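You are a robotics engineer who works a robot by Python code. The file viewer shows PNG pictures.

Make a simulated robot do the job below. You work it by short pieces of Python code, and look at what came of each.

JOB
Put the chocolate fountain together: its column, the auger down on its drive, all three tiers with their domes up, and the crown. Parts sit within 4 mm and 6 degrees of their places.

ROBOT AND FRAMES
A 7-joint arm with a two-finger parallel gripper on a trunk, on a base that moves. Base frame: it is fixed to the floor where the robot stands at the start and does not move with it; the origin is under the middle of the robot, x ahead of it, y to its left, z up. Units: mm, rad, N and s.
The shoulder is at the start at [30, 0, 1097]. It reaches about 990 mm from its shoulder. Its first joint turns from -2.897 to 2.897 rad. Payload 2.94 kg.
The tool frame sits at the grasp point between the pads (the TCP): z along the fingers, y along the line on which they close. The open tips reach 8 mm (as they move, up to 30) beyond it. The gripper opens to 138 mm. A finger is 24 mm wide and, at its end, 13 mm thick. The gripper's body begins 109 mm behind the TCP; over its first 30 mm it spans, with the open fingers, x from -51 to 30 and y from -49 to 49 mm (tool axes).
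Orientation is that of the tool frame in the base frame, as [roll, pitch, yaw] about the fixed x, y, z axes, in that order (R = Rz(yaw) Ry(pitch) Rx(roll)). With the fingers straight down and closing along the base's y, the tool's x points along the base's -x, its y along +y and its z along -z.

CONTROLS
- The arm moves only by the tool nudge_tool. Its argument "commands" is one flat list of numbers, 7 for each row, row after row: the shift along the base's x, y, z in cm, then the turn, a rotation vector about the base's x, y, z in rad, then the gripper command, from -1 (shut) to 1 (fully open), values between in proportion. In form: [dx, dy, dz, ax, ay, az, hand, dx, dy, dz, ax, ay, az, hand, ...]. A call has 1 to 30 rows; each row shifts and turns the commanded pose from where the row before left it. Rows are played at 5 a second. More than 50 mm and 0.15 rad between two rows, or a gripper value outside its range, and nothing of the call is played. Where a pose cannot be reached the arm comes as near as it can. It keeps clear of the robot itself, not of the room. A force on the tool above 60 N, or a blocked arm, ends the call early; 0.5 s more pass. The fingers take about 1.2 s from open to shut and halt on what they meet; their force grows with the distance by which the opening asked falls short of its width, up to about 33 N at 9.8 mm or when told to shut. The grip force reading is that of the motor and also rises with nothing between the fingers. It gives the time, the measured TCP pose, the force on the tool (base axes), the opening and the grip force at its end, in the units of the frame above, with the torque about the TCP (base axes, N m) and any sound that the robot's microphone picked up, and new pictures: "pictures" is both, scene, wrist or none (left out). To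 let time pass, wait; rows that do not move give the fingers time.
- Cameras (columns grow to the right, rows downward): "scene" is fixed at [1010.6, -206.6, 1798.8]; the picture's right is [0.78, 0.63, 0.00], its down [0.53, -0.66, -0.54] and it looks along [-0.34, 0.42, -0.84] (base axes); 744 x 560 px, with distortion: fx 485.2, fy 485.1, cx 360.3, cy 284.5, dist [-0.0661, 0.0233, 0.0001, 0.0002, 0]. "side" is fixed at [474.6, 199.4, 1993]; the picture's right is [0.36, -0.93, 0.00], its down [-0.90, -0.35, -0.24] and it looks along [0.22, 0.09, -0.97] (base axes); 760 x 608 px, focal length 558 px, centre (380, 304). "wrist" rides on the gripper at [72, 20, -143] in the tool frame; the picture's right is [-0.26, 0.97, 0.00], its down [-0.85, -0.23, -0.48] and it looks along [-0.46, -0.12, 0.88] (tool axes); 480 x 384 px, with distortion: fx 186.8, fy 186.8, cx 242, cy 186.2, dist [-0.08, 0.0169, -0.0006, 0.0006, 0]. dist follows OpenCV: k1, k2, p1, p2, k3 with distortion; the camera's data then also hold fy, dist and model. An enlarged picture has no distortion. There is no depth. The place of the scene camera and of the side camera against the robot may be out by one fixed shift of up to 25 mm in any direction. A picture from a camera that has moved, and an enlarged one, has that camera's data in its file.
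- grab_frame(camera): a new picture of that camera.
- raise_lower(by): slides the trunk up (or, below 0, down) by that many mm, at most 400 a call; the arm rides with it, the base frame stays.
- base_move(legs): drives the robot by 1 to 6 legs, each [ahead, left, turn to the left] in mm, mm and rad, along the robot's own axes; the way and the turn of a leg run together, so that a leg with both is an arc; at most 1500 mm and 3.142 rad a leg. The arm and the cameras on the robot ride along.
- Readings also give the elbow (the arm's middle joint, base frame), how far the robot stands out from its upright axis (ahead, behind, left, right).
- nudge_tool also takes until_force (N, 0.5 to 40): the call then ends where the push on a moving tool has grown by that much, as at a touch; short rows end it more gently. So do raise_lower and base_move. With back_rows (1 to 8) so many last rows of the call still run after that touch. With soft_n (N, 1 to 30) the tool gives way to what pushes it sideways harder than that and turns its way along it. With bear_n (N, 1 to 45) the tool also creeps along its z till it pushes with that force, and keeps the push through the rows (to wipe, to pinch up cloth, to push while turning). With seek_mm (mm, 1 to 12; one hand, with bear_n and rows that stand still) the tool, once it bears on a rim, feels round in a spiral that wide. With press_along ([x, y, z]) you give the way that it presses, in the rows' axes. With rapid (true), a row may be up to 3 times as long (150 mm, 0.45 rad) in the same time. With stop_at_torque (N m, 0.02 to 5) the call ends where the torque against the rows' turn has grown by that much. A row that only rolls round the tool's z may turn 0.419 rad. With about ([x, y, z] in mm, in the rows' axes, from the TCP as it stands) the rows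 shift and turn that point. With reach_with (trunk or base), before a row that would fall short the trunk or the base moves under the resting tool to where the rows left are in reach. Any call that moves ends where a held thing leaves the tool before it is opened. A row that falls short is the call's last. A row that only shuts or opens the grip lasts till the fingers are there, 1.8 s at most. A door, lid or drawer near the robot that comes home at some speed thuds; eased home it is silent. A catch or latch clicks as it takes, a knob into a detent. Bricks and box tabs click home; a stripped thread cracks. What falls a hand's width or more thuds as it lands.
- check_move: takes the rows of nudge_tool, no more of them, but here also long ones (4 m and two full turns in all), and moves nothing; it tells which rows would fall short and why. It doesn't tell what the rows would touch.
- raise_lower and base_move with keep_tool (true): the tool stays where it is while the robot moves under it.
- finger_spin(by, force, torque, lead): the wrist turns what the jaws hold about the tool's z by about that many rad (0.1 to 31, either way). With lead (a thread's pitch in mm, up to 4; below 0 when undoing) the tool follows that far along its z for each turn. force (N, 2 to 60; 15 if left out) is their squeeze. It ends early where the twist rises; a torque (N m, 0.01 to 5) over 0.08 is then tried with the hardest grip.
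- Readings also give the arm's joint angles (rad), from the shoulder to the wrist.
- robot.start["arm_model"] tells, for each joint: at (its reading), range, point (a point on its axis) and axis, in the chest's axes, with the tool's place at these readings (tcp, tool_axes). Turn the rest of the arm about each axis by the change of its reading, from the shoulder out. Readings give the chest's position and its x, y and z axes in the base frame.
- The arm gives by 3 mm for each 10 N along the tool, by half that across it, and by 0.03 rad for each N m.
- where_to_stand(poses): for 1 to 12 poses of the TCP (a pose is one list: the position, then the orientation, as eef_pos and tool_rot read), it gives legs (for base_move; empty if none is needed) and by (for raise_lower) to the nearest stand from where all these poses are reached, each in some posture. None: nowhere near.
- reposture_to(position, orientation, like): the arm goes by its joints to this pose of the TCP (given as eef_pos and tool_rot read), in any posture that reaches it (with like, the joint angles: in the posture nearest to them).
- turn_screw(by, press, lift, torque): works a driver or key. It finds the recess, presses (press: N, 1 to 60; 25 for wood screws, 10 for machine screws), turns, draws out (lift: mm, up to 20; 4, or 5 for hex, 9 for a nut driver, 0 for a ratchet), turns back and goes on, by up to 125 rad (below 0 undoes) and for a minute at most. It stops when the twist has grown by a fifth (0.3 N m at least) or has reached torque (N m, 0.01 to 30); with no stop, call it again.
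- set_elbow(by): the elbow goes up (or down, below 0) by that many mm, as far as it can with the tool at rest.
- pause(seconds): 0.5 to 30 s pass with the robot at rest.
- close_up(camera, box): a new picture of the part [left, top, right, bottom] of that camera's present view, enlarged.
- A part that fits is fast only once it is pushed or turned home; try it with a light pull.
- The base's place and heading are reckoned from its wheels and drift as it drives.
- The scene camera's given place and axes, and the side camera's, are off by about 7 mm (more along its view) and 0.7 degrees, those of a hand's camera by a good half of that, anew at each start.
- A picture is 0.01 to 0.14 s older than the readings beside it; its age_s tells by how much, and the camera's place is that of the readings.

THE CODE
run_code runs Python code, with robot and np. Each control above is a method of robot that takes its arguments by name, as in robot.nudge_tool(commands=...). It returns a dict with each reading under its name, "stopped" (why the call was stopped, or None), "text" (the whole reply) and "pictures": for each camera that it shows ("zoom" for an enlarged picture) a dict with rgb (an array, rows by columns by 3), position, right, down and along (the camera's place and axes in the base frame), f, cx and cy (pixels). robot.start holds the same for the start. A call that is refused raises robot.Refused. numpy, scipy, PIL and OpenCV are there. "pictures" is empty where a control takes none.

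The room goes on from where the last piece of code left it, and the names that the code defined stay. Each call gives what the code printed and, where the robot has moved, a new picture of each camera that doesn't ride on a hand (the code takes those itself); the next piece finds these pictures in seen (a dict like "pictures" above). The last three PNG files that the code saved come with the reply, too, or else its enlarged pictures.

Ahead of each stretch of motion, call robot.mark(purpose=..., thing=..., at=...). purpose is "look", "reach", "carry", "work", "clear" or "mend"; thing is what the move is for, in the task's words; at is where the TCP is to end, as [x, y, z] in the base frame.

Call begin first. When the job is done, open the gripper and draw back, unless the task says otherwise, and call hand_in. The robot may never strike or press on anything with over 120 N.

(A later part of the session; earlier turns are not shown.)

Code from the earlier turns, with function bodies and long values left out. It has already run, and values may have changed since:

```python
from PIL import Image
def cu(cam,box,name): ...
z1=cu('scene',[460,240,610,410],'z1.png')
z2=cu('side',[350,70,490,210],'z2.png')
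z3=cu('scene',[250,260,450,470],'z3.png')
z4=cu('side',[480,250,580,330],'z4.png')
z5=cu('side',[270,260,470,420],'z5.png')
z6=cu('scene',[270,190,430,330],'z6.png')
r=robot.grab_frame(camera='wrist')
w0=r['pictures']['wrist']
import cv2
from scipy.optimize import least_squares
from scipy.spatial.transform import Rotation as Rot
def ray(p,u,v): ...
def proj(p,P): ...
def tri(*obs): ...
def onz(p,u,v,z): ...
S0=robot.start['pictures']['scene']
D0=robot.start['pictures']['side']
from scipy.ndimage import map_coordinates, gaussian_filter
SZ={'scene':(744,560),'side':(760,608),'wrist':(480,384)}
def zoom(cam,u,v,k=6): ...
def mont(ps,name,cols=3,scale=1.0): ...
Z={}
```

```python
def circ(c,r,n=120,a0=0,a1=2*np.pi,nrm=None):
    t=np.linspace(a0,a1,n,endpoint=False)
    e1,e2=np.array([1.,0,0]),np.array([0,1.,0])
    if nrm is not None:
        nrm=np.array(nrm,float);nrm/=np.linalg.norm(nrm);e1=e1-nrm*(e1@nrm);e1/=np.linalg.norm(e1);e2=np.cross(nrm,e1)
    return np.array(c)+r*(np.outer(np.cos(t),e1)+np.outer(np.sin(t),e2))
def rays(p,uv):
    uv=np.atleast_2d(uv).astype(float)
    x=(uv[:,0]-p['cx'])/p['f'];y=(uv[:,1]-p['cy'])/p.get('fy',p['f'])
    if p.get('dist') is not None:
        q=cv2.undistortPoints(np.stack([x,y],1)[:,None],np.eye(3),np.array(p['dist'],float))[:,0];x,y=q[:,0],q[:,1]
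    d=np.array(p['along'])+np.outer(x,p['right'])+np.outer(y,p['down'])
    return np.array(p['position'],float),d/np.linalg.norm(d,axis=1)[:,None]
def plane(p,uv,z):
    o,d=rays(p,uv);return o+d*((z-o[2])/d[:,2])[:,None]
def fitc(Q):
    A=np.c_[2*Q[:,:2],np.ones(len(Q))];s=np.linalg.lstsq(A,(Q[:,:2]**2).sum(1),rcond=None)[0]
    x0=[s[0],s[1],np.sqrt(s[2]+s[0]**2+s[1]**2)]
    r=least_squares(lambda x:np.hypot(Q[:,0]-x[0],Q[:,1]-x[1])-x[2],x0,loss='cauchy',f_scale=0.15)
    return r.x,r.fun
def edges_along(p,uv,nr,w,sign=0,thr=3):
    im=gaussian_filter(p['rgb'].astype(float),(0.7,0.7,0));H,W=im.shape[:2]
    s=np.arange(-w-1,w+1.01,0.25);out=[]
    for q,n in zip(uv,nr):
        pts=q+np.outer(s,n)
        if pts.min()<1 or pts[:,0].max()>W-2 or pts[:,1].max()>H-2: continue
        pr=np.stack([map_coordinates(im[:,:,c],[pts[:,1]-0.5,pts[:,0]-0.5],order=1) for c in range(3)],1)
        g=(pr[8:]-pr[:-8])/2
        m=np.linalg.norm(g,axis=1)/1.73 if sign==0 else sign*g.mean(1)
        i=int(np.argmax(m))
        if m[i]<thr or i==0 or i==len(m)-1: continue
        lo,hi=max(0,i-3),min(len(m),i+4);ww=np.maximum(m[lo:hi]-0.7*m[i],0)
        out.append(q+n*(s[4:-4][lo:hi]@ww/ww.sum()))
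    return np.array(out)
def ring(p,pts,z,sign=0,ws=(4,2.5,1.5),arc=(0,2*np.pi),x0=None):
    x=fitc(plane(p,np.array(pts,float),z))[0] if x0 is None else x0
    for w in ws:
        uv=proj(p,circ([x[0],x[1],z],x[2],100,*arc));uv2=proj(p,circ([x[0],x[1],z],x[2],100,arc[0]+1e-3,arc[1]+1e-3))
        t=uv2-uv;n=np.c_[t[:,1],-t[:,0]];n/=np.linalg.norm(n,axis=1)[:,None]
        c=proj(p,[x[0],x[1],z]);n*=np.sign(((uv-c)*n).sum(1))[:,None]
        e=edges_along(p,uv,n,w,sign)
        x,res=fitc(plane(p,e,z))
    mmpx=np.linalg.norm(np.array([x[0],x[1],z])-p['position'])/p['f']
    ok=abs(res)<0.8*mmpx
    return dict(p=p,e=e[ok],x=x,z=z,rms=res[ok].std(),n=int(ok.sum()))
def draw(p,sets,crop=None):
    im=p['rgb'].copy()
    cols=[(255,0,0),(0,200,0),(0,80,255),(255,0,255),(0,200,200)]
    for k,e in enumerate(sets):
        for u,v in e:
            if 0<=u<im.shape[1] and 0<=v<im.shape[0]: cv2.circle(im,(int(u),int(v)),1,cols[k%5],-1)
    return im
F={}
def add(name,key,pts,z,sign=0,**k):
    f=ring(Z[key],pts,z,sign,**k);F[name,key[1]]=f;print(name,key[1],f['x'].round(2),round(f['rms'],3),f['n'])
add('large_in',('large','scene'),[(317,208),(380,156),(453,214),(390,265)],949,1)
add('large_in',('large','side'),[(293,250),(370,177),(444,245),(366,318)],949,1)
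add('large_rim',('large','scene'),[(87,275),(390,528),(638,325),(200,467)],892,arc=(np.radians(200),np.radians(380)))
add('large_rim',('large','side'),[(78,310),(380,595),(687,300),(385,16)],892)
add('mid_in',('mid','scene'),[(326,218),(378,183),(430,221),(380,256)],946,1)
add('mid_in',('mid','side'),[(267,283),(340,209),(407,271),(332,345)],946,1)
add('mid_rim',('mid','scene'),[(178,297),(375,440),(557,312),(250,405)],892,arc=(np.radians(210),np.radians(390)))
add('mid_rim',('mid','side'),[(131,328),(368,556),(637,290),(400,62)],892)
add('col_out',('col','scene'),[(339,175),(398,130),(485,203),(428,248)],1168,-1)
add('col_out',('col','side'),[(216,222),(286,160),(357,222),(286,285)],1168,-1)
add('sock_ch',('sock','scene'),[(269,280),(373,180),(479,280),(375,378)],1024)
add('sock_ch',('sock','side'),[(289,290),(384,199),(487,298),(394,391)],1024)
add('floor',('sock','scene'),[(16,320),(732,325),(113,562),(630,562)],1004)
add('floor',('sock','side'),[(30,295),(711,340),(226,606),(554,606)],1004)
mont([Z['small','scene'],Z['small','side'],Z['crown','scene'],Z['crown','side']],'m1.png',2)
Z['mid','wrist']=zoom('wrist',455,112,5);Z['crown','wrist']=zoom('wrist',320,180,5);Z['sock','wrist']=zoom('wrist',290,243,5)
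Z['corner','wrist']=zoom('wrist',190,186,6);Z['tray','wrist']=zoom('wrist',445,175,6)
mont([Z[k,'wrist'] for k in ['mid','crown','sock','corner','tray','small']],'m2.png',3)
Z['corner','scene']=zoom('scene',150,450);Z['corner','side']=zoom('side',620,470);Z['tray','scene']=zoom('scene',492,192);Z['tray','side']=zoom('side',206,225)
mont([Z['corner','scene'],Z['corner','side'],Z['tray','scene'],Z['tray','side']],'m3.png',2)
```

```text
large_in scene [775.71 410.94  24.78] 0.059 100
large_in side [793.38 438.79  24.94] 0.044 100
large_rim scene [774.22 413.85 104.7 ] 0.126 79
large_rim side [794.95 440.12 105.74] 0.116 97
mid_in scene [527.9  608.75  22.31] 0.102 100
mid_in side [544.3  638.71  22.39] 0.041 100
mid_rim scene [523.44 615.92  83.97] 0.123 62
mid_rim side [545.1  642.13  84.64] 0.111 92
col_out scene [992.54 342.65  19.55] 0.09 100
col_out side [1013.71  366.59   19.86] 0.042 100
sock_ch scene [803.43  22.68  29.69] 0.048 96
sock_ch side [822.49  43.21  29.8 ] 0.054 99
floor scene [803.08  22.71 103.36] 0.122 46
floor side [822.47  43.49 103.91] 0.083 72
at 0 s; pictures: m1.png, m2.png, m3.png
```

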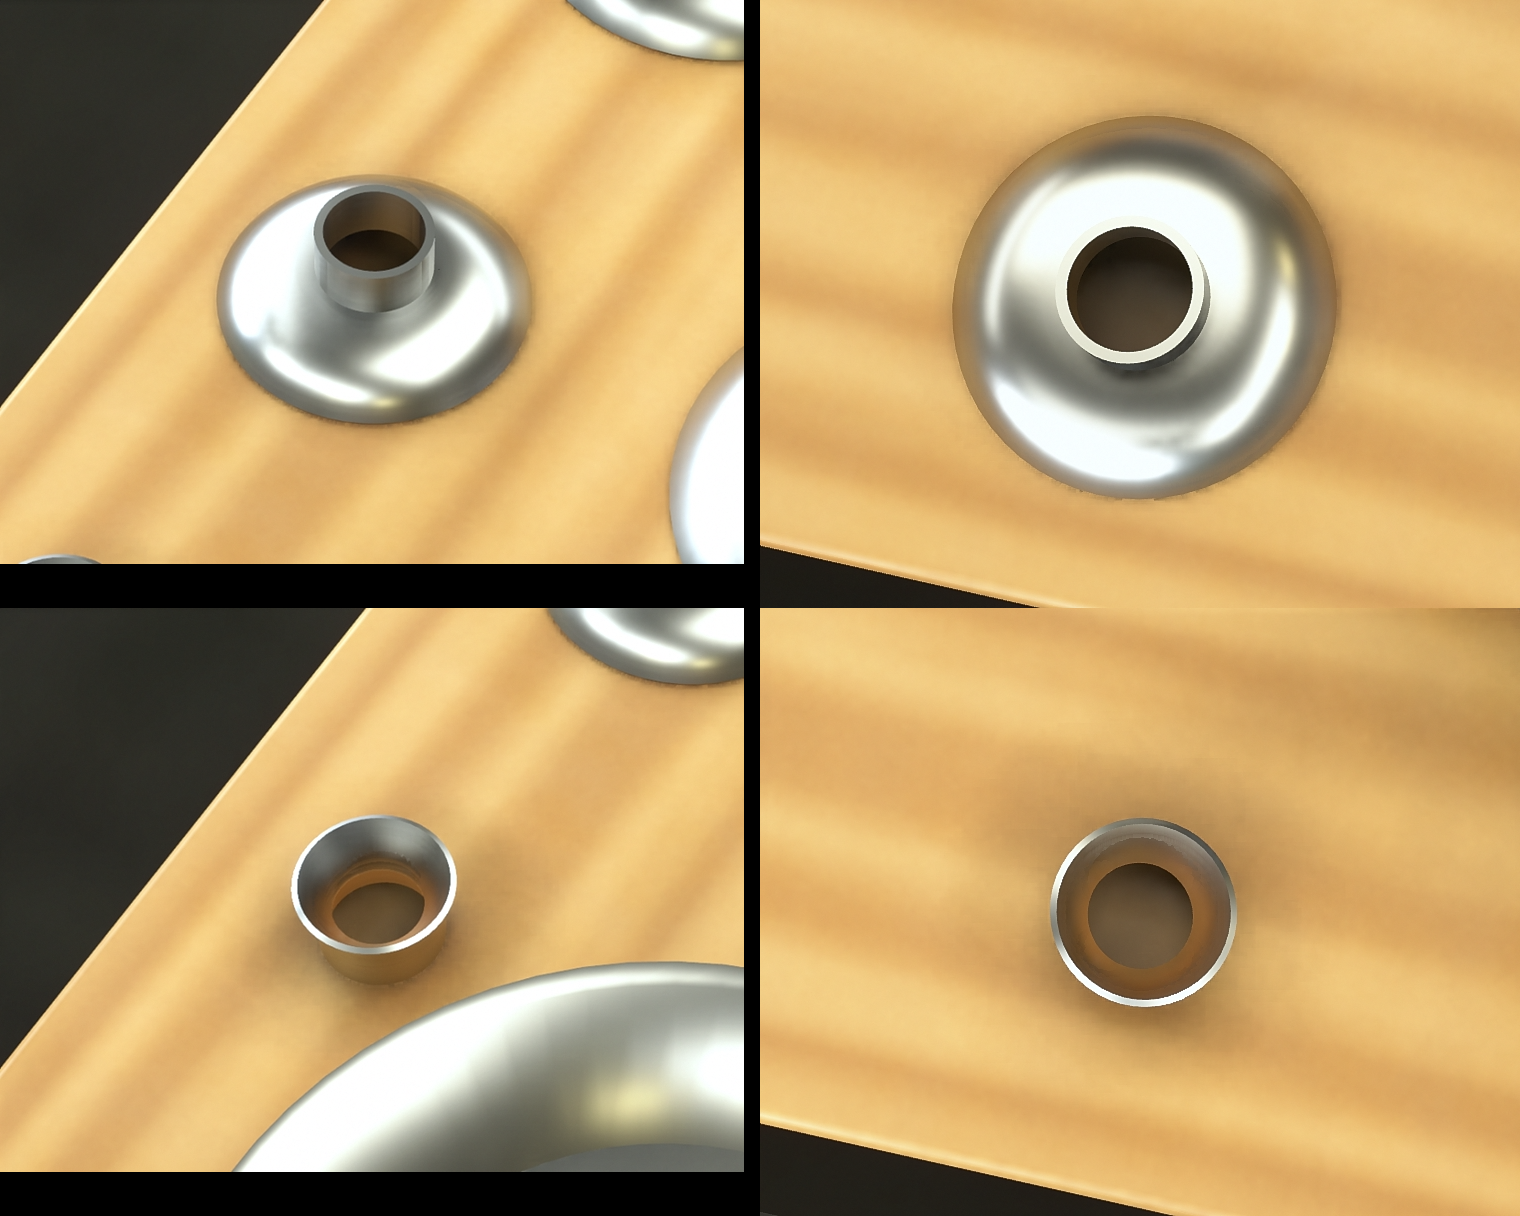

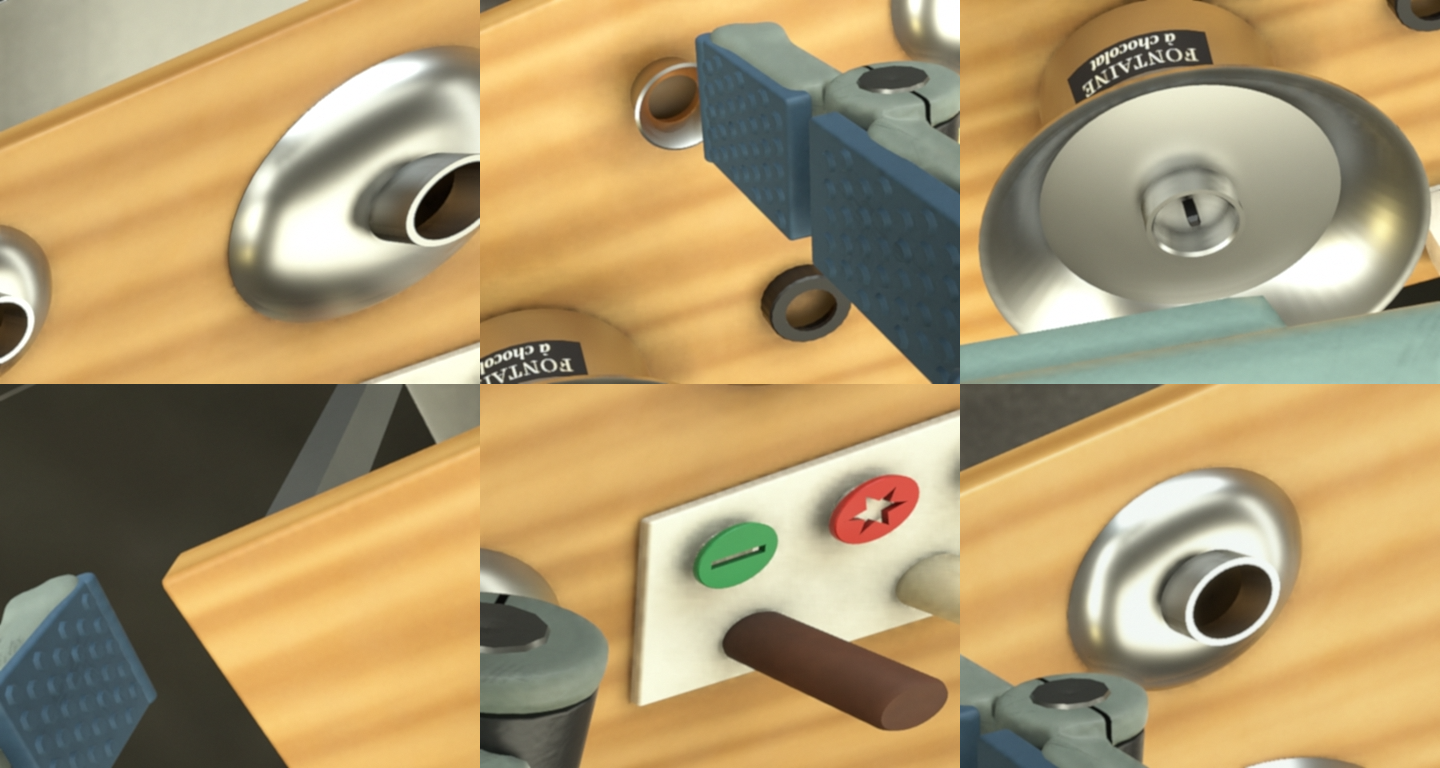

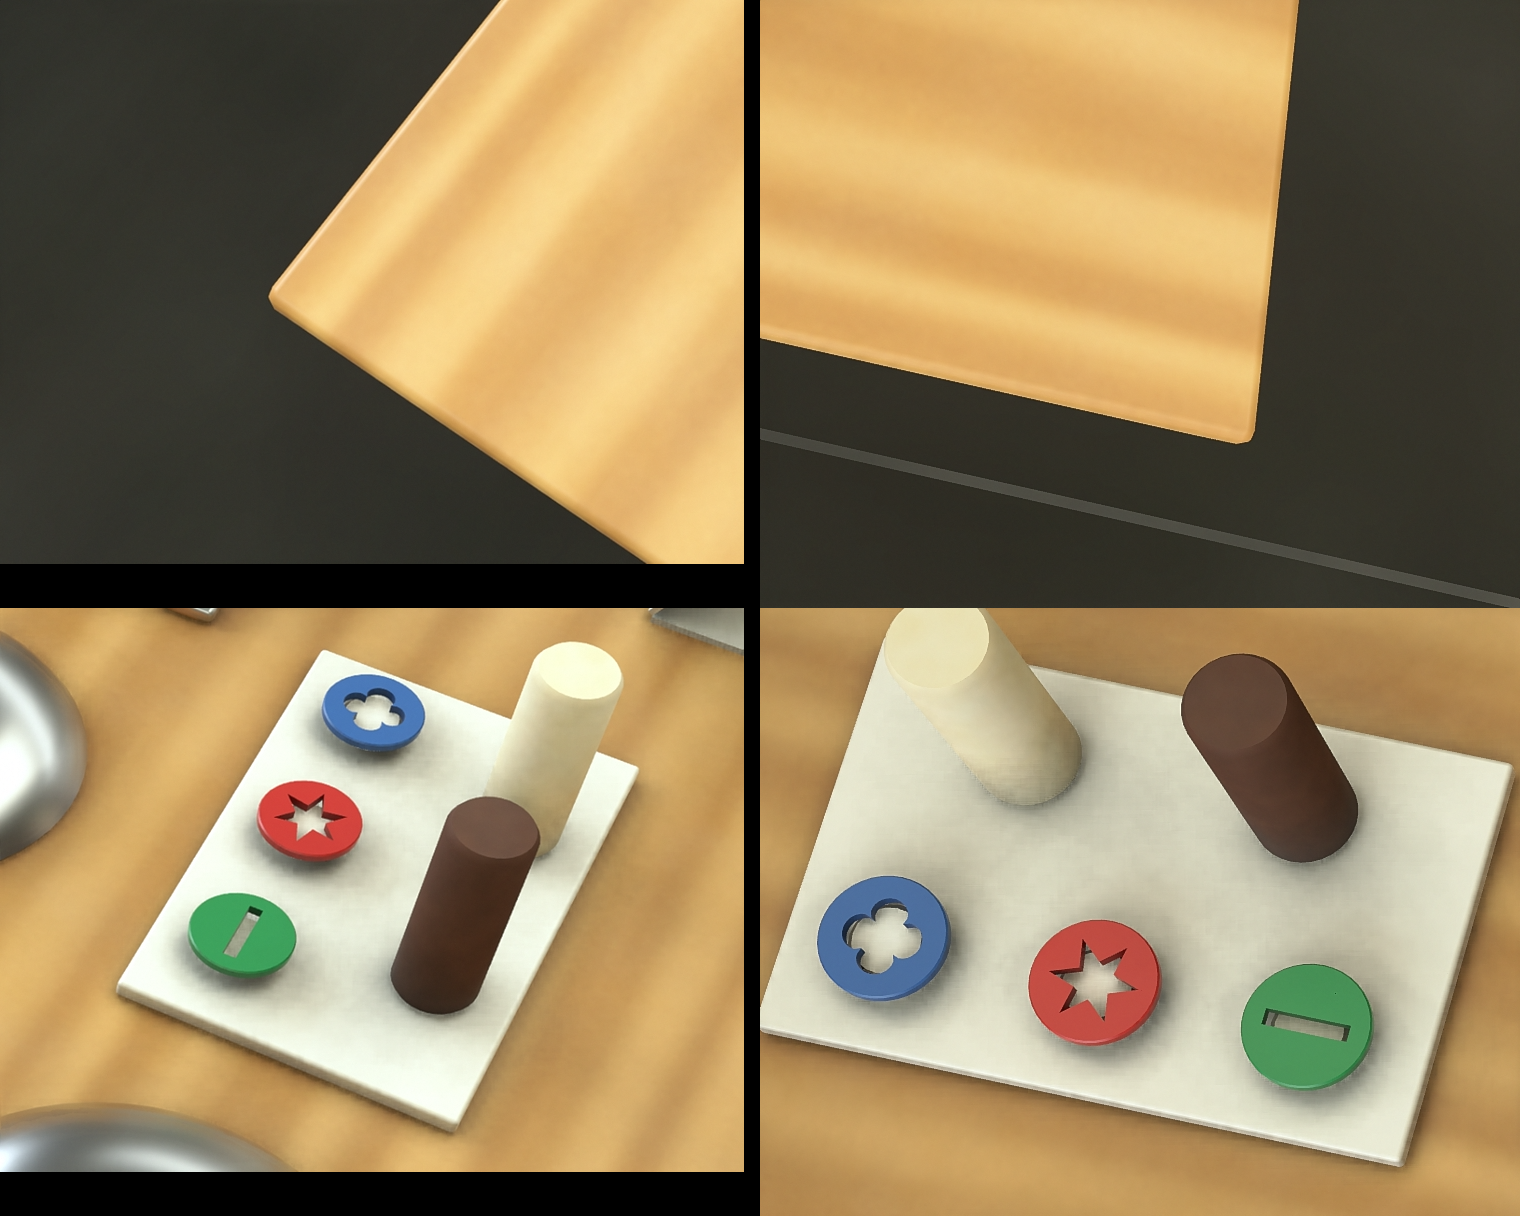

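```python
add('small_in',('small','scene'),[(323,230),(374,191),(425,232),(374,271)],937,1)
add('small_in',('small','side'),[(307,290),(371,226),(432,288),(369,352)],937,1)
add('small_in',('small','wrist'),[(233,232),(283,181),(311,203),(262,254)],937,1)
add('small_rim',('small','scene'),[(217,298),(375,424),(532,305),(270,390)],892,arc=(np.radians(215),np.radians(395)))
add('small_rim',('small','side'),[(193,312),(380,499),(577,300),(390,116)],892)
add('small_rim',('small','wrist'),[(107,230),(262,83),(341,150),(160,130)],892,arc=(np.radians(150),np.radians(330)))
add('crown_in',('crown','scene'),[(298,280),(378,210),(451,272),(372,338)],923,1,ws=(2.5,1.5))
add('crown_in',('crown','side'),[(297,303),(383,217),(471,305),(384,391)],923,0,ws=(2.5,1.5))
add('floor',('sock','wrist'),[(81,205),(240,85),(380,180),(200,301)],1004)
add('green',('tray','scene'),[(189,322),(240,285),(296,330),(245,368)],910,ws=(2,1.5))
add('green',('tray','side'),[(481,420),(550,356),(611,413),(542,478)],910,ws=(2,1.5))
add('green',('tray','wrist'),[(218,185),(270,139),(297,158),(243,204)],910,ws=(2,1.5))
Z['basin','scene']=zoom('scene',350,378,3);Z['basin','side']=zoom('side',534,289,3.4)
for cam,pts in dict(scene=[(263,378),(350,297),(438,378),(350,462)],side=[(451,287),(532,210),(617,290),(536,369)]).items():
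    p0=robot.start['pictures'][cam];uv=proj(Z['basin',cam],plane(p0,np.array(pts,float),1050))
    add('basin',('basin',cam),uv,1050)
PT={}  # name -> list of (pic,u,v)
PT['corner']=[(Z['corner','scene'],270,294),(Z['corner','side'],492,442),(Z['corner','wrist'],164,198)]
PT['trayA']=[(Z['tray','scene'],119,379),(Z['tray','side'],641,555),(Z['tray','wrist'],165,138)]
PT['trayB']=[(Z['tray','scene'],456,516),(Z['tray','side'],751,157),(Z['tray','wrist'],158,321)]
PT['stA']=[(Z['col','scene'],84,397),(Z['stand','side'],160,146)]
PT['stB']=[(Z['stand','scene'],168,385),(Z['stand','side'],606,465)]
PT['stC']=[(Z['stand','scene'],438,510),(Z['stand','side'],646,227)]
PT['brown']=[(Z['tray','scene'],494,219),(Z['tray','side'],475,94),(Z['tray','wrist'],433,320)]
def Rof(rpy): return Rot.from_euler('xyz',rpy).as_matrix()
CAL={'scene':np.zeros(6),'side':np.zeros(6),'wrist':np.zeros(6)}
def cor(p,cal=None):
    c=(cal or CAL)[p['cam']];q=dict(p)
    A=np.stack([p['right'],p['down'],p['along']],1)
    U,_,Vt=np.linalg.svd(A);A=U@Vt
    B=A@Rot.from_rotvec(c[3:]).as_matrix()
    q['position']=np.array(p['position'])+A@c[:3];q['right'],q['down'],q['along']=B.T
    return q
def circ_res(p,e,c,r):
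    Q=plane(p,e,c[2]);d=Q[:,:2]-c[:2];n=np.linalg.norm(d,axis=1)
    Pn=np.c_[c[:2]+d/n[:,None]*r,np.full(len(d),c[2])]
    T=np.c_[-d[:,1],d[:,0],np.zeros(len(d))]/n[:,None]
    a=proj(p,Pn);b=proj(p,Pn+0.01*T)-a;b/=np.linalg.norm(b,axis=1)[:,None]
    return (e-a)[:,0]*b[:,1]-(e-a)[:,1]*b[:,0]
names=sorted({k[0] for k in F});pn=list(PT)
def unpack(x):
    cal={'scene':x[0:6],'side':x[6:12],'wrist':x[12:18]}
    C={n:x[18+4*i:22+4*i] for i,n in enumerate(names)};o=18+4*len(names)
    P={n:x[o+3*i:o+3*i+3] for i,n in enumerate(pn)}
    return cal,C,P
def resid(x):
    cal,C,P=unpack(x);r=[]
    for (n,cam),f in F.items():
        e=f['e'][::3];r.append(circ_res(cor(f['p'],cal),e,C[n][:3],C[n][3])/(2.5 if n in('green','basin') else 1.0))
    for n in pn:
        for p,u,v in PT[n]: r.append((proj(cor(p,cal),P[n])[0]-[u,v])/1.5)
    for t in ['large','mid','small']:
        r.append((C[t+'_in'][:2]-C[t+'_rim'][:2])/0.1)
    r.append((C['floor'][:2]-C['sock_ch'][:2])/0.1);r.append((C['floor'][:2]-C['basin'][:2])/0.3)
    r.append([(C['large_rim'][2]-C['mid_rim'][2])/0.2,(C['large_rim'][2]-C['small_rim'][2])/0.2,(P['corner'][2]+1-C['small_rim'][2])/1.0,(P['stA'][2]-P['stB'][2])/0.3,(P['stA'][2]-P['stC'][2])/0.3])
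    for cam,(a,b) in dict(scene=(14,0.009),side=(14,0.009),wrist=(3,0.005)).items():
        r.append(cal[cam][:3]/a);r.append(cal[cam][3:]/b)
    return np.concatenate([np.ravel(a) for a in r])
x0=[np.zeros(18)]
for n in names:
    fs=[f for k,f in F.items() if k[0]==n];m=np.mean([f['x'] for f in fs],0);x0.append([m[0],m[1],fs[0]['z'],m[2]])
for n in pn:x0.append(tri(*PT[n])[0])
x0=np.concatenate(x0)
sol=least_squares(resid,x0,x_scale='jac')
cal,C,P=unpack(sol.x);cov=np.linalg.inv(sol.jac.T@sol.jac);sd=unpack(np.sqrt(np.diag(cov)))
np.set_printoptions(suppress=True,precision=3,linewidth=160)
print(np.sqrt((sol.fun**2).mean()),abs(sol.fun).max());print(cal)
for n in names:print(n,C[n].round(1),sd[1][n].round(1))
for n in pn:print(n,P[n].round(1))
CAL={k:v.copy() for k,v in cal.items()}
```

```text
small_in scene [543.2  353.83  19.87] 0.066 100
small_in side [559.65 380.91  19.9 ] 0.026 100
small_in wrist [565.18 355.15  19.12] 0.073 100
small_rim scene [540.86 356.    62.9 ] 0.165 58
small_rim side [560.22 381.99  63.36] 0.071 96
small_rim wrist [567.73 358.39  61.7 ] 0.235 81
crown_in scene [561.82 150.34  27.51] 0.08 90
crown_in side [580.46 174.34  27.55] 0.046 96
floor wrist [826.07  28.44 102.98] 0.308 74
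green scene [711.63 595.73  23.29] 0.163 47
green side [733.68 623.41  22.15] 0.115 73
green wrist [739.12 593.89  21.86] 0.217 85
basin scene [806.83  19.46 144.14] 0.209 67
basin side [819.25  45.02 146.16] 0.14 84
3.701673775113172 76.23605398822572
{'scene': array([ 4.369, -7.839, 16.14 , -0.014,  0.011,  0.003]), 'side': array([ 9.229, -4.628, 26.261, -0.014,  0.011,  0.002]), 'wrist': array([-0.526,  0.562, -1.463,  0.005, -0.002, -0.005])}
basin [ 815.9   28.6 1044.6  142.7] [7.3 3.4 7.3 2.2]
col_out [1000.6  342.3 1167.5   19.1] [10.   6.4  5.6  0.3]
crown_in [581.6 155.2 924.3  26.8] [4.4 3.9 8.9 0.4]
floor [ 815.7   28.5 1008.9  100.8] [7.3 3.4 7.7 1.5]
green [731.3 589.9 910.7  21.7] [6.6 9.5 9.2 0.4]
large_in [790.7 412.6 945.   24.3] [7.1 7.1 8.6 0.4]
large_rim [790.7 412.5 892.3 102.4] [7.1 7.1 9.4 1.5]
mid_in [548.7 609.8 937.3  21.8] [4.6 9.7 8.8 0.3]
mid_rim [548.6 609.6 892.1  82. ] [4.6 9.7 9.4 1.2]
small_in [562.5 357.4 931.8  19.4] [4.3 6.2 8.8 0.3]
small_rim [562.5 357.3 892.1  61.7] [4.3 6.2 9.4 0.9]
sock_ch [ 815.7   28.6 1029.    28.9] [7.3 3.4 7.5 0.4]
corner [ 566.  -296.3  892. ]
trayA [702.3 546.2 895.6]
trayB [845.4 568.8 897.9]
stA [981.3 378.2 971.4]
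stB [975.8 212.8 969.2]
stC [1060.5  228.5  969.2]
brown [802.4 626.4 988.4]
at 0 s; pictures: 036_zoom.png, 037_zoom.png
```

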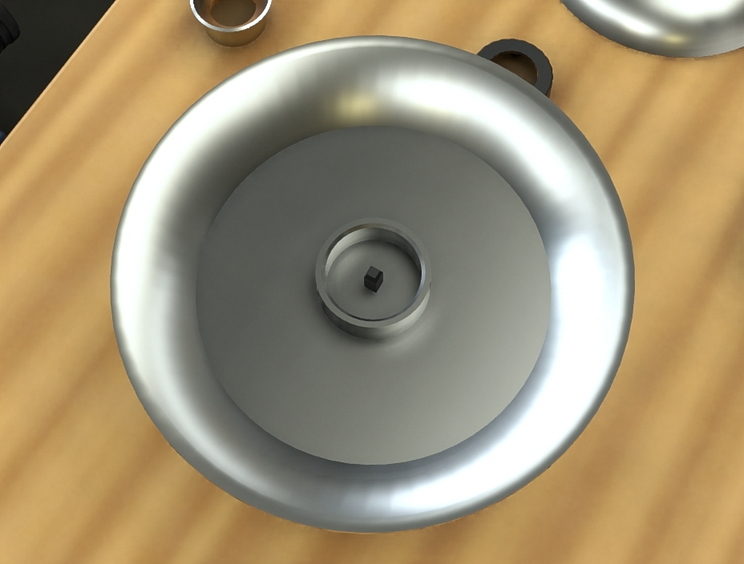

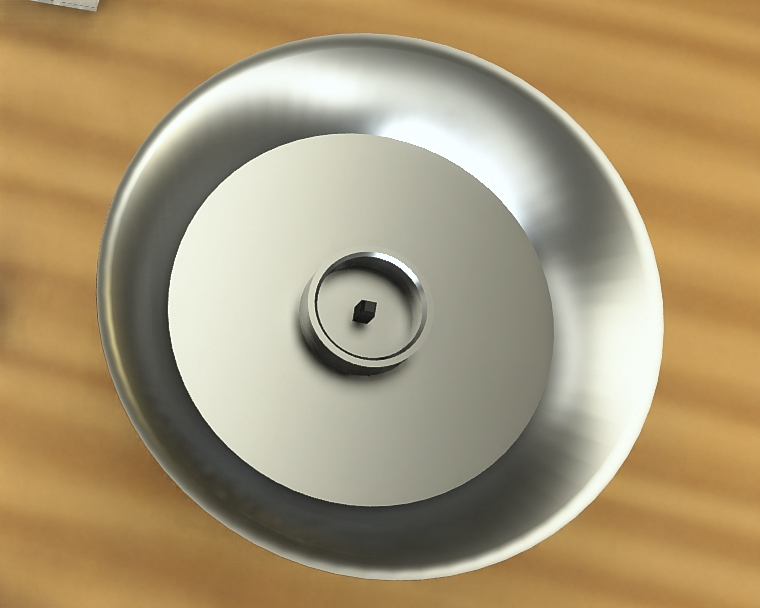

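```python
PT['stA']=[(Z['col','scene'],84,397),(Z['stand','side'],112,380)]
sol=least_squares(resid,x0,x_scale='jac',loss='soft_l1')
cal,C,P=unpack(sol.x);cov=np.linalg.inv(sol.jac.T@sol.jac);sd=unpack(np.sqrt(np.diag(cov)))
print(np.sqrt((sol.fun**2).mean()),abs(sol.fun).max());print(cal)
for n in names:print(n,C[n].round(1),sd[1][n].round(1))
for n in pn:print(n,P[n].round(1))
CAL={k:v.copy() for k,v in cal.items()}
for (n,cam),f in F.items(): print(n,cam,np.sqrt((circ_res(cor(f['p']),f['e'],C[n][:3],C[n][3])**2).mean()).round(2),end='; ')
g1=zoom('scene',90,130,3);g2=zoom('scene',130,290,2.5);g3=zoom('side',470,570,2.5)
mont([g1,g2,g3],'m1.png',2)
```

```text
0.30167405085172433 1.8594089828961553
{'scene': array([15.87 ,  3.773,  2.844, -0.009,  0.01 ,  0.005]), 'side': array([ 9.154, -4.969, 13.99 , -0.007,  0.005,  0.002]), 'wrist': array([-0.257, -0.433, -0.943,  0.009,  0.001, -0.003])}
basin [ 826.9   31.3 1031.4  146.7] [8.8 3.8 8.5 2.6]
col_out [1017.8  353.1 1157.4   19.7] [12.   7.9  6.5  0.4]
crown_in [586.3 161.8 909.6  27.6] [ 5.   4.5 10.5  0.5]
floor [826.7  31.2 994.9 103.5] [8.8 3.8 9.1 1.8]
green [740.4 609.6 895.3  22.3] [ 7.7 11.6 10.8  0.4]
large_in [801.3 426.6 929.9  25. ] [ 8.4  8.6 10.2  0.4]
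large_rim [801.3 426.6 876.9 105.6] [ 8.4  8.7 11.1  1.9]
mid_in [552.2 629.5 923.3  22.5] [ 5.3 11.8 10.3  0.4]
mid_rim [552.2 629.4 877.   84.5] [ 5.3 11.8 11.1  1.5]
small_in [566.6 369.5 917.6  20. ] [ 4.9  7.5 10.4  0.4]
small_rim [566.6 369.5 876.8  63.4] [ 4.9  7.5 11.1  1.1]
sock_ch [ 826.7   31.2 1015.2   29.7] [8.8 3.8 8.7 0.5]
corner [ 570.2 -300.6  875.6]
trayA [710.3 564.3 879.9]
trayB [857.7 587.8 881.7]
stA [964.1 393.8 930.4]
stB [996.  226.4 930.4]
stC [1084.7  243.2  930.4]
brown [813.5 646.7 975. ]
large_in scene 0.1; large_in side 0.1; large_rim scene 0.32; large_rim side 0.23; mid_in scene 0.11; mid_in side 0.12; mid_rim scene 0.28; mid_rim side 0.31; col_out scene 0.16; col_out side 0.13; sock_ch scene 0.14; sock_ch side 0.13; floor scene 0.23; floor side 0.22; small_in scene 0.18; small_in side 0.16; small_in wrist 0.34; small_rim scene 0.54; small_rim side 0.19; small_rim wrist 0.51; crown_in scene 0.15; crown_in side 0.17; floor wrist 0.19; green scene 2.38; green side 0.87; green wrist 0.44; basin scene 1.24; basin side 0.48;
at 0 s; pictures: m1.png
```

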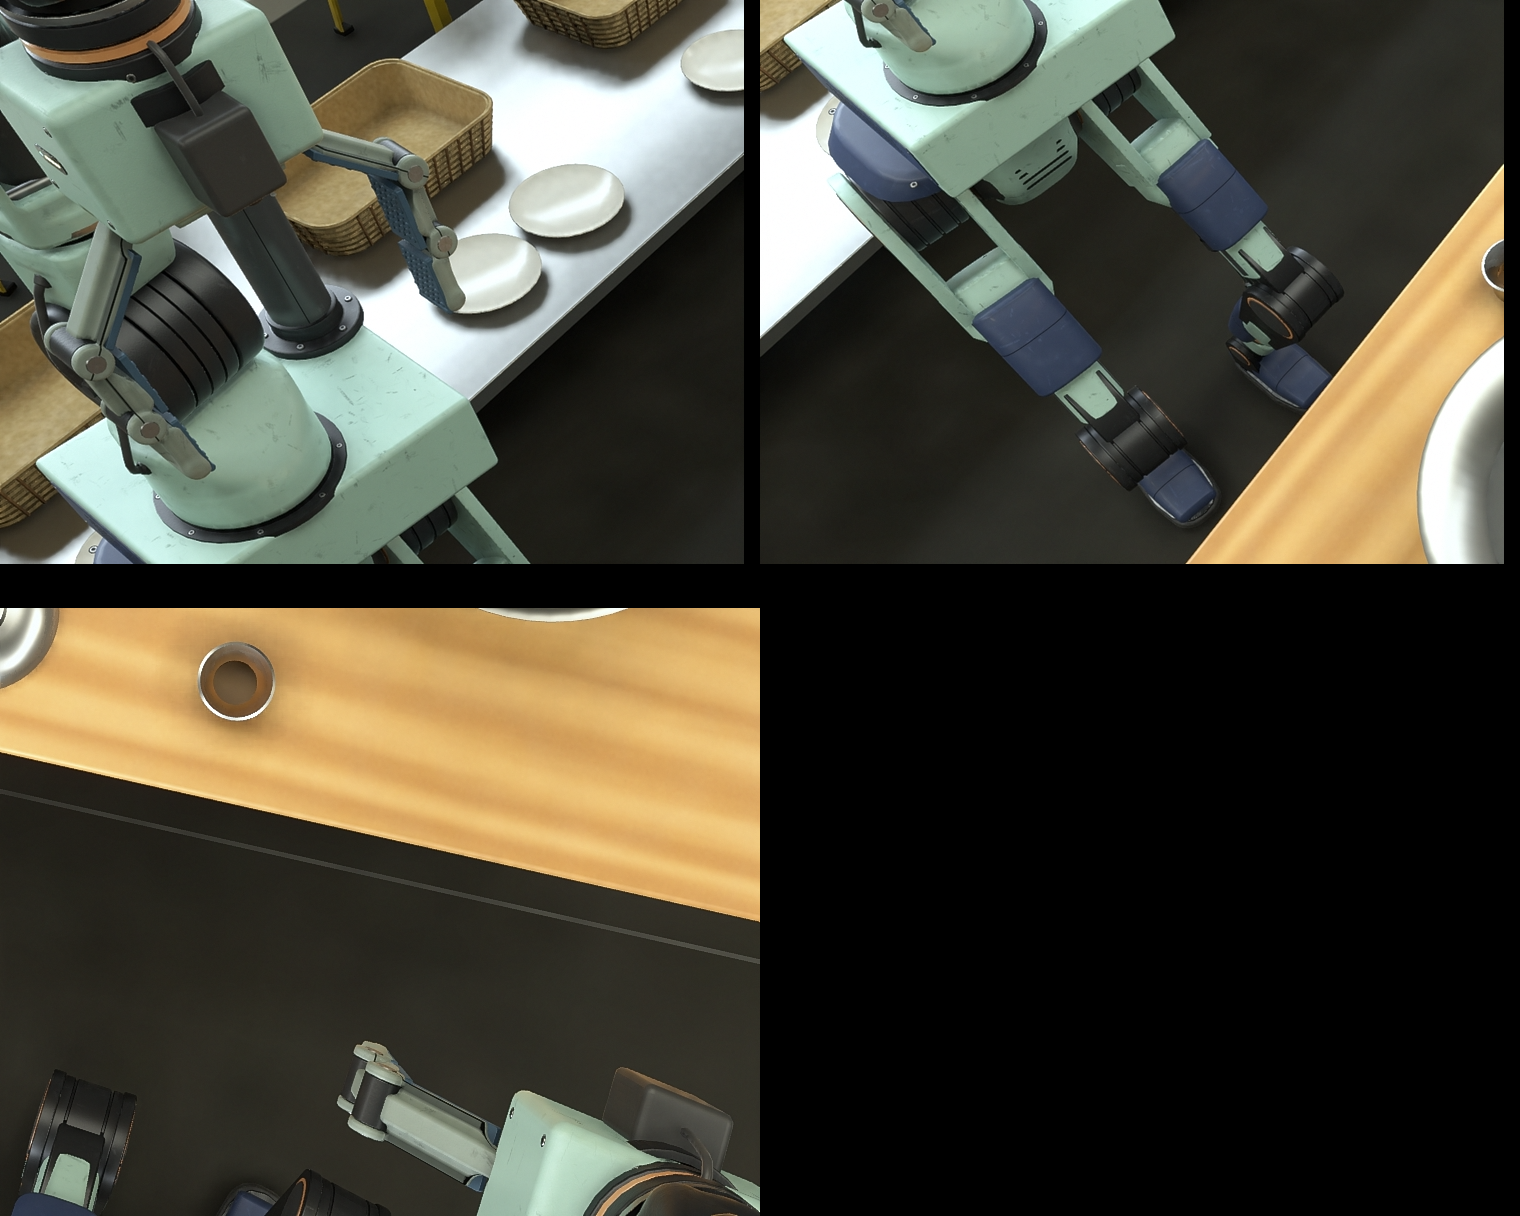

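```python
def fit3(obs,c0,r0,fixr=None,fixxy=None):
    def mk(x):
        c=np.array(x[:3]);r=x[3]
        if fixxy is not None:c[:2]=fixxy
        return c,(fixr or r)
    def f(x):
        c,r=mk(x);return np.concatenate([circ_res(cor(p),np.array(e,float),c,r) for p,e in obs])
    s=least_squares(f,[*c0,r0],loss='soft_l1',f_scale=0.5);c,r=mk(s.x)
    return np.r_[c,r].round(2),round(float(np.sqrt((s.fun**2).mean())),2)
cs,cd,ss,sdd=Z['col','scene'],Z['col','side'],Z['stand','scene'],Z['stand','side']
print('step3',fit3([(cd,[(202,345),(276,412),(351,348)]),(cs,[(258,290),(280,345),(325,367),(411,330)])],[1018,353,1100],22))
print('step2',fit3([(cd,[(189,462),(268,532),(346,465)]),(cs,[(181,400),(195,445),(222,469)])],[1018,353,1040],24))
print('step1',fit3([(sdd,[(201,236),(284,309),(365,240)]),(ss,[(363,92),(385,143),(413,160)])],[1018,353,980],27))
print('colhole',fit3([(sdd,[(198,292),(277,361),(361,295)]),(ss,[(330,135),(350,184),(385,206)])],[1018,353,930],27))
print('aughole',fit3([(sdd,[(466,326),(510,366),(556,328)]),(ss,[(292,340),(343,387),(387,355),(305,308)])],[1034,272,930],16))
print('augtop',tri((cor(cs),362,368),(cor(cd),584,218)))
print('flight end',tri((cor(cs),306,470),(cor(cd),622,293)))
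ks,kd=Z['sock','scene'],Z['sock','side']
def crop(p,box,k=4):
    return np.array(Image.fromarray(p['rgb'] if isinstance(p,dict) else p).crop(box).resize(((box[2]-box[0])*k,(box[3]-box[1])*k),Image.BICUBIC))
def bright(a,g=0.5): return (255*(a/255.)**g).astype(np.uint8)
mont([bright(crop(ks,(335,255,415,335),8)),bright(crop(kd,(340,265,420,345),8))],'m1.png',2)
mont([crop(ss,(270,270,430,410),4),crop(sdd,(440,250,600,390),4)],'m2.png',2)
mont([bright(crop(cs,(210,330,410,530),3),3),bright(crop(cd,(470,180,670,380),3),3)],'m3.png',2)
```

```text
step3 (array([1017.92,  353.18, 1096.33,   22.05]), 1.02)
step2 (array([1017.75,  353.1 , 1031.36,   24.69]), 0.4)
step1 (array([1017.62,  353.19,  966.53,   27.35]), 1.26)
colhole (array([1015.96,  352.56,  934.35,   28.02]), 0.98)
aughole (array([1032.51,  273.88,  931.08,   15.4 ]), 0.26)
augtop (array([1032.7,  273.9, 1181.2]), [0.3, 0.3])
flight end (array([1035.3,  259.4, 1150.8]), [0.0, 0.0])
at 0 s; pictures: m1.png, m2.png, m3.png
```

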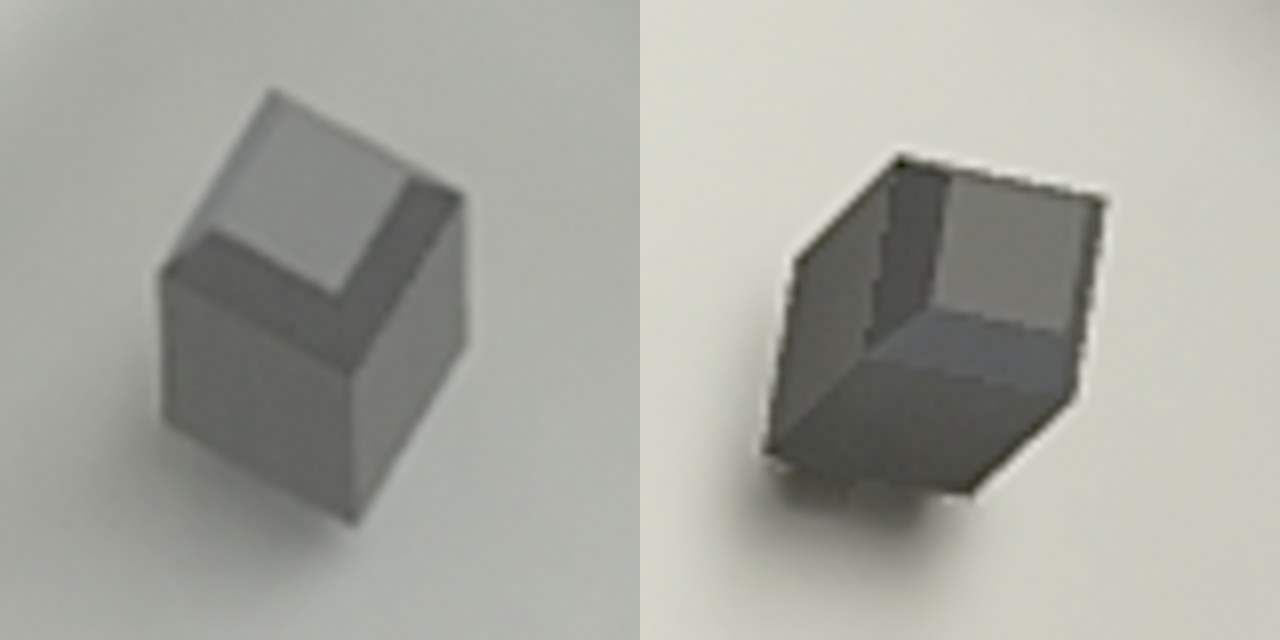

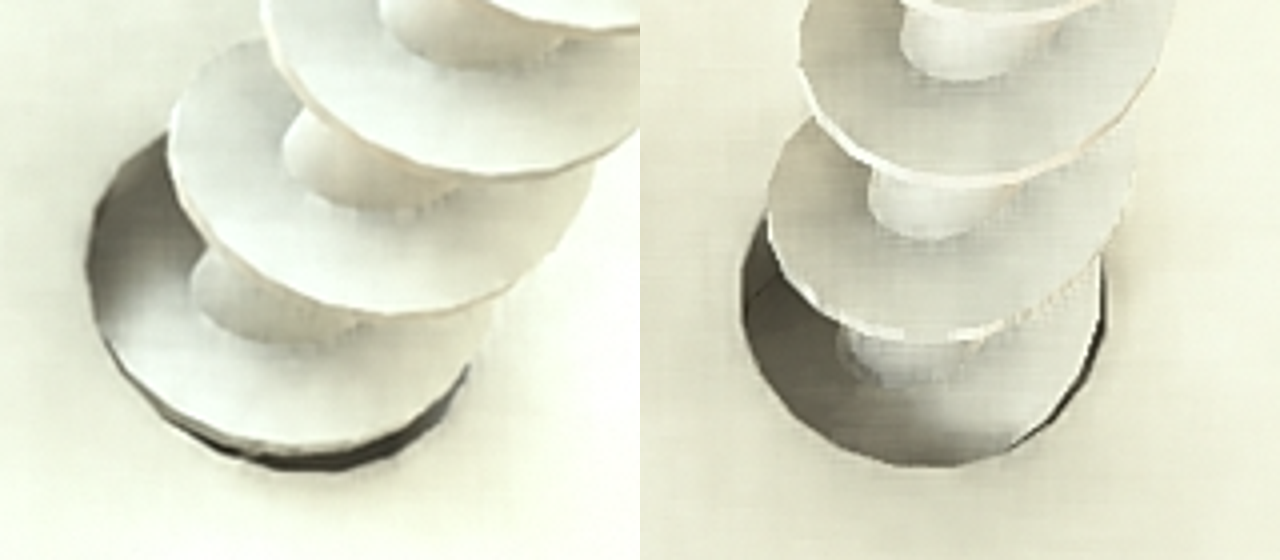

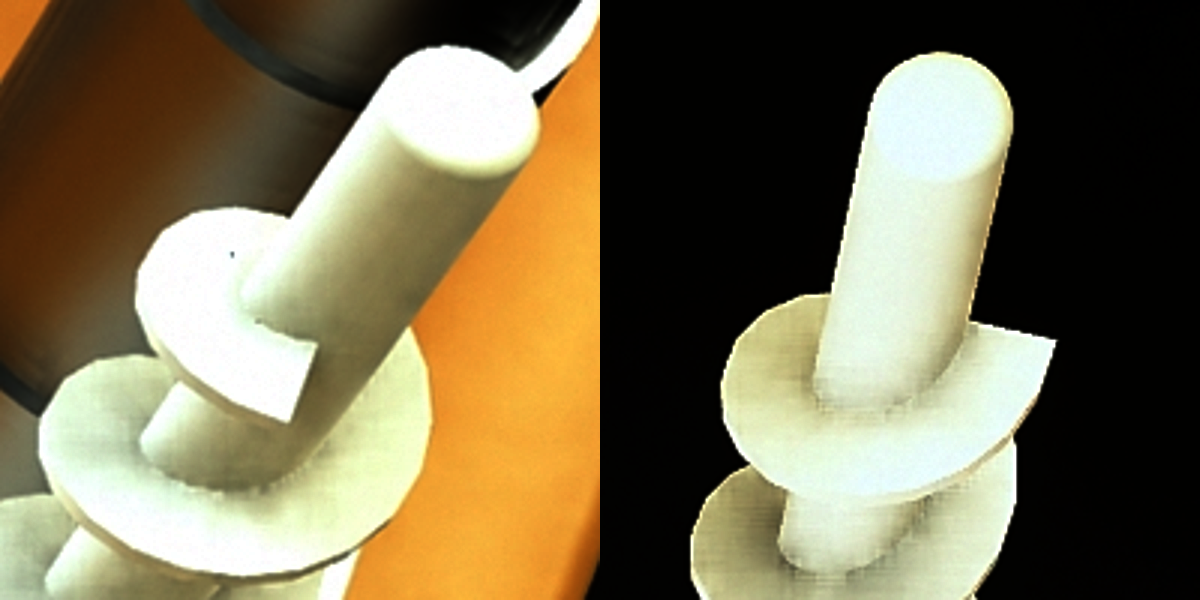

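```python
dv=[tri((cor(ks),335+a[0]/8,255+a[1]/8),(cor(kd),340+(b[0]-640)/8,265+b[1]/8)) for a,b in [((275,97),(1070,335)),((413,175),(933,305)),((337,296),(948,175)),((210,230),(1088,205))]]
print(dv)
q=plane(cor(ks),np.array([(160,272),(352,375),(466,195),(272,88)])/8+[335,255],1012);print(q,np.degrees(np.arctan2(*(np.roll(q,1,0)-q)[:,1::-1].T)),np.linalg.norm(np.roll(q,1,0)-q,axis=1))
AM=robot.start['arm_model'];Q0=np.array(AM['at']);RNG=np.array(AM['range'])
def fk(q):
    R=np.eye(3);t=np.zeros(3);pts=[]
    for i in range(7):
        a=np.array(AM['axis'][i]);a=a/np.linalg.norm(a);p=np.array(AM['point'][i]);pts.append(R@p+t)
        Ri=Rot.from_rotvec(a*(q[i]-Q0[i])).as_matrix();t=t+R@(p-Ri@p);R=R@Ri
    return R@np.array(AM['tcp'])+t,R@np.array(AM['tool_axes']).T,np.array(pts)
RD=np.diag([-1.,1,-1])
def TR(tilt,yaw): return Rot.from_euler('z',yaw,degrees=True).as_matrix()@Rot.from_euler('y',-tilt,degrees=True).as_matrix()@RD
def ik(Pw,R,chest,q0,head=0):
    Rc=Rot.from_euler('z',head).as_matrix();Pc=Rc.T@(np.array(Pw)-chest);Rl=Rc.T@R
    def f(q):
        p,r,_=fk(q);return np.r_[p-Pc,300*Rot.from_matrix(r@Rl.T).as_rotvec(),1.0*(q-q0)*[2,2,2,2,1,1,1]]
    s=least_squares(f,np.clip(q0,RNG[:,0]+1e-3,RNG[:,1]-1e-3),bounds=RNG.T);return s.x,np.linalg.norm(s.fun[:6])
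from scipy.spatial.transform import Slerp
def simpath(chest,way,q=None,P0=None):
    q=Q0.copy() if q is None else np.array(q);p,R,_=fk(q);p=p+chest
    for n,P1,R1 in way:
        sl=Slerp([0,1],Rot.from_matrix([R,R1]));em=0;dq=0
        for s in np.linspace(0,1,9)[1:]:
            q2,e=ik(p+(np.array(P1)-p)*s,sl(s).as_matrix(),chest,q);em=max(em,e);dq=max(dq,abs(q2-q).max());q=q2
        p,R=np.array(P1,float),R1
        print(f'{n:10s}',q.round(2),'err',round(e,1),round(em,1),'dq',round(dq,2),'elbow',(fk(q)[2][3]+chest).round())
way=[('col',[1005,348,1125],TR(90,20)),('colup',[1005,348,1310],TR(90,20)),('colset',[814,26,1240],TR(90,20)),('aug',[1018,268,1174],TR(90,20)),('augup',[812,26,1580],TR(90,20)),('augset',[812,26,1290],TR(90,20)),
('large',[795,424,935],TR(53,25)),('lup',[820,28,1335],TR(53,15)),('lset',[820,28,1110],TR(53,15)),('mid',[546,625,928],TR(53,50)),('mup',[820,28,1330],TR(53,15)),('small',[560,365,922],TR(53,35)),('sup',[820,28,1320],TR(53,15)),('crown',[580,162,900],TR(35,10)),('cup',[820,28,1310],TR(35,10))]
for ch in ([120,0,1096],):
    print(ch);simpath(np.array(ch,float),way)
ps=[list(map(float,P1))+list(map(float,Rot.from_matrix(R1).as_euler('xyz'))) for n,P1,R1 in way if n not in('mup','sup','lset')]
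print(robot.where_to_stand(poses=ps)['text'])
```

```text
[(array([ 823.7,   30.5, 1018.8]), [1.7, 1.7]), (array([ 826.7,   34.1, 1008.6]), [1.9, 1.9]), (array([ 829.5,   32.1, 1008.1]), [1.8, 1.8]), (array([ 826.9,   28.4, 1017.7]), [1.9, 1.9])]
[[ 823.91    26.197 1012.   ]
 [ 831.664   27.46  1012.   ]
 [ 830.611   35.219 1012.   ]
 [ 822.669   34.042 1012.   ]] [  98.987 -170.748  -82.269    8.431] [7.942 7.857 7.83  8.029]
[120, 0, 1096]
col        [-0.48  1.03 -0.17  1.03  0.1  -0.47  0.05] err 0.0 0.0 dq 0.34 elbow [ 441.  146. 1254.]
colup      [-0.47  0.89 -0.18  0.75  0.1  -0.06  0.04] err 0.0 0.0 dq 0.07 elbow [ 421.  131. 1297.]
colset     [-0.08  0.26 -0.28  2.01 -0.73 -0.88  0.6 ] err 0.0 0.0 dq 0.31 elbow [ 274.    1. 1436.]
aug        [-0.34  0.91 -0.12  1.1  -0.19 -0.45  0.27] err 0.0 0.0 dq 0.18 elbow [ 439.   98. 1290.]
augup      [-0.04  0.15 -0.25  1.13 -1.97 -0.61  2.09] err 0.0 0.0 dq 0.36 elbow [ 237.   -5. 1447.]
augset     [-0.05  0.18 -0.24  1.95 -0.82 -0.76  0.71] err 0.0 0.0 dq 0.21 elbow [ 247.   -3. 1444.]
large      [-0.78  0.82 -0.21  1.54  0.55 -0.13 -0.3 ] err 0.0 0.0 dq 0.2 elbow [ 358.  197. 1317.]
lup        [-0.24  0.24 -0.39  1.27  0.53  0.81 -0.56] err 0.0 0.0 dq 0.17 elbow [ 266.   15. 1438.]
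lset       [-0.19  0.33 -0.3   1.8   1.28  0.36 -1.41] err 0.0 0.0 dq 0.19 elbow [ 297.   17. 1426.]
mid        [-1.4   0.81 -0.47  1.68  2.86  0.2  -2.49] err 0.0 0.0 dq 0.47 elbow [ 213.  276. 1321.]
mup        [ 0.95  0.54  1.44  1.29  2.49 -0.83 -3.  ] err 0.0 0.2 dq 0.8 elbow [ 287. -133. 1403.]
small      [-1.62  0.68 -0.92  2.36  2.86  0.6  -2.37] err 0.0 0.6 dq 1.09 elbow [ 166.  243. 1363.]
sup        [-0.82  0.47 -1.33  1.32  1.11  1.   -0.85] err 0.0 0.0 dq 0.71 elbow [ 291.  101. 1413.]
crown      [-1.46  0.6  -1.13  2.44  2.13  0.37 -1.67] err 0.0 0.0 dq 0.5 elbow [ 205.  210. 1385.]
cup        [-0.55  0.71 -1.39  0.84  1.1   1.47 -0.51] err 0.0 0.0 dq 0.51 elbow [ 373.   96. 1364.]
legs: [[225.0, -75.0, 0.0]]
by: 100.0
at 0 s; pictures: scene, side
```

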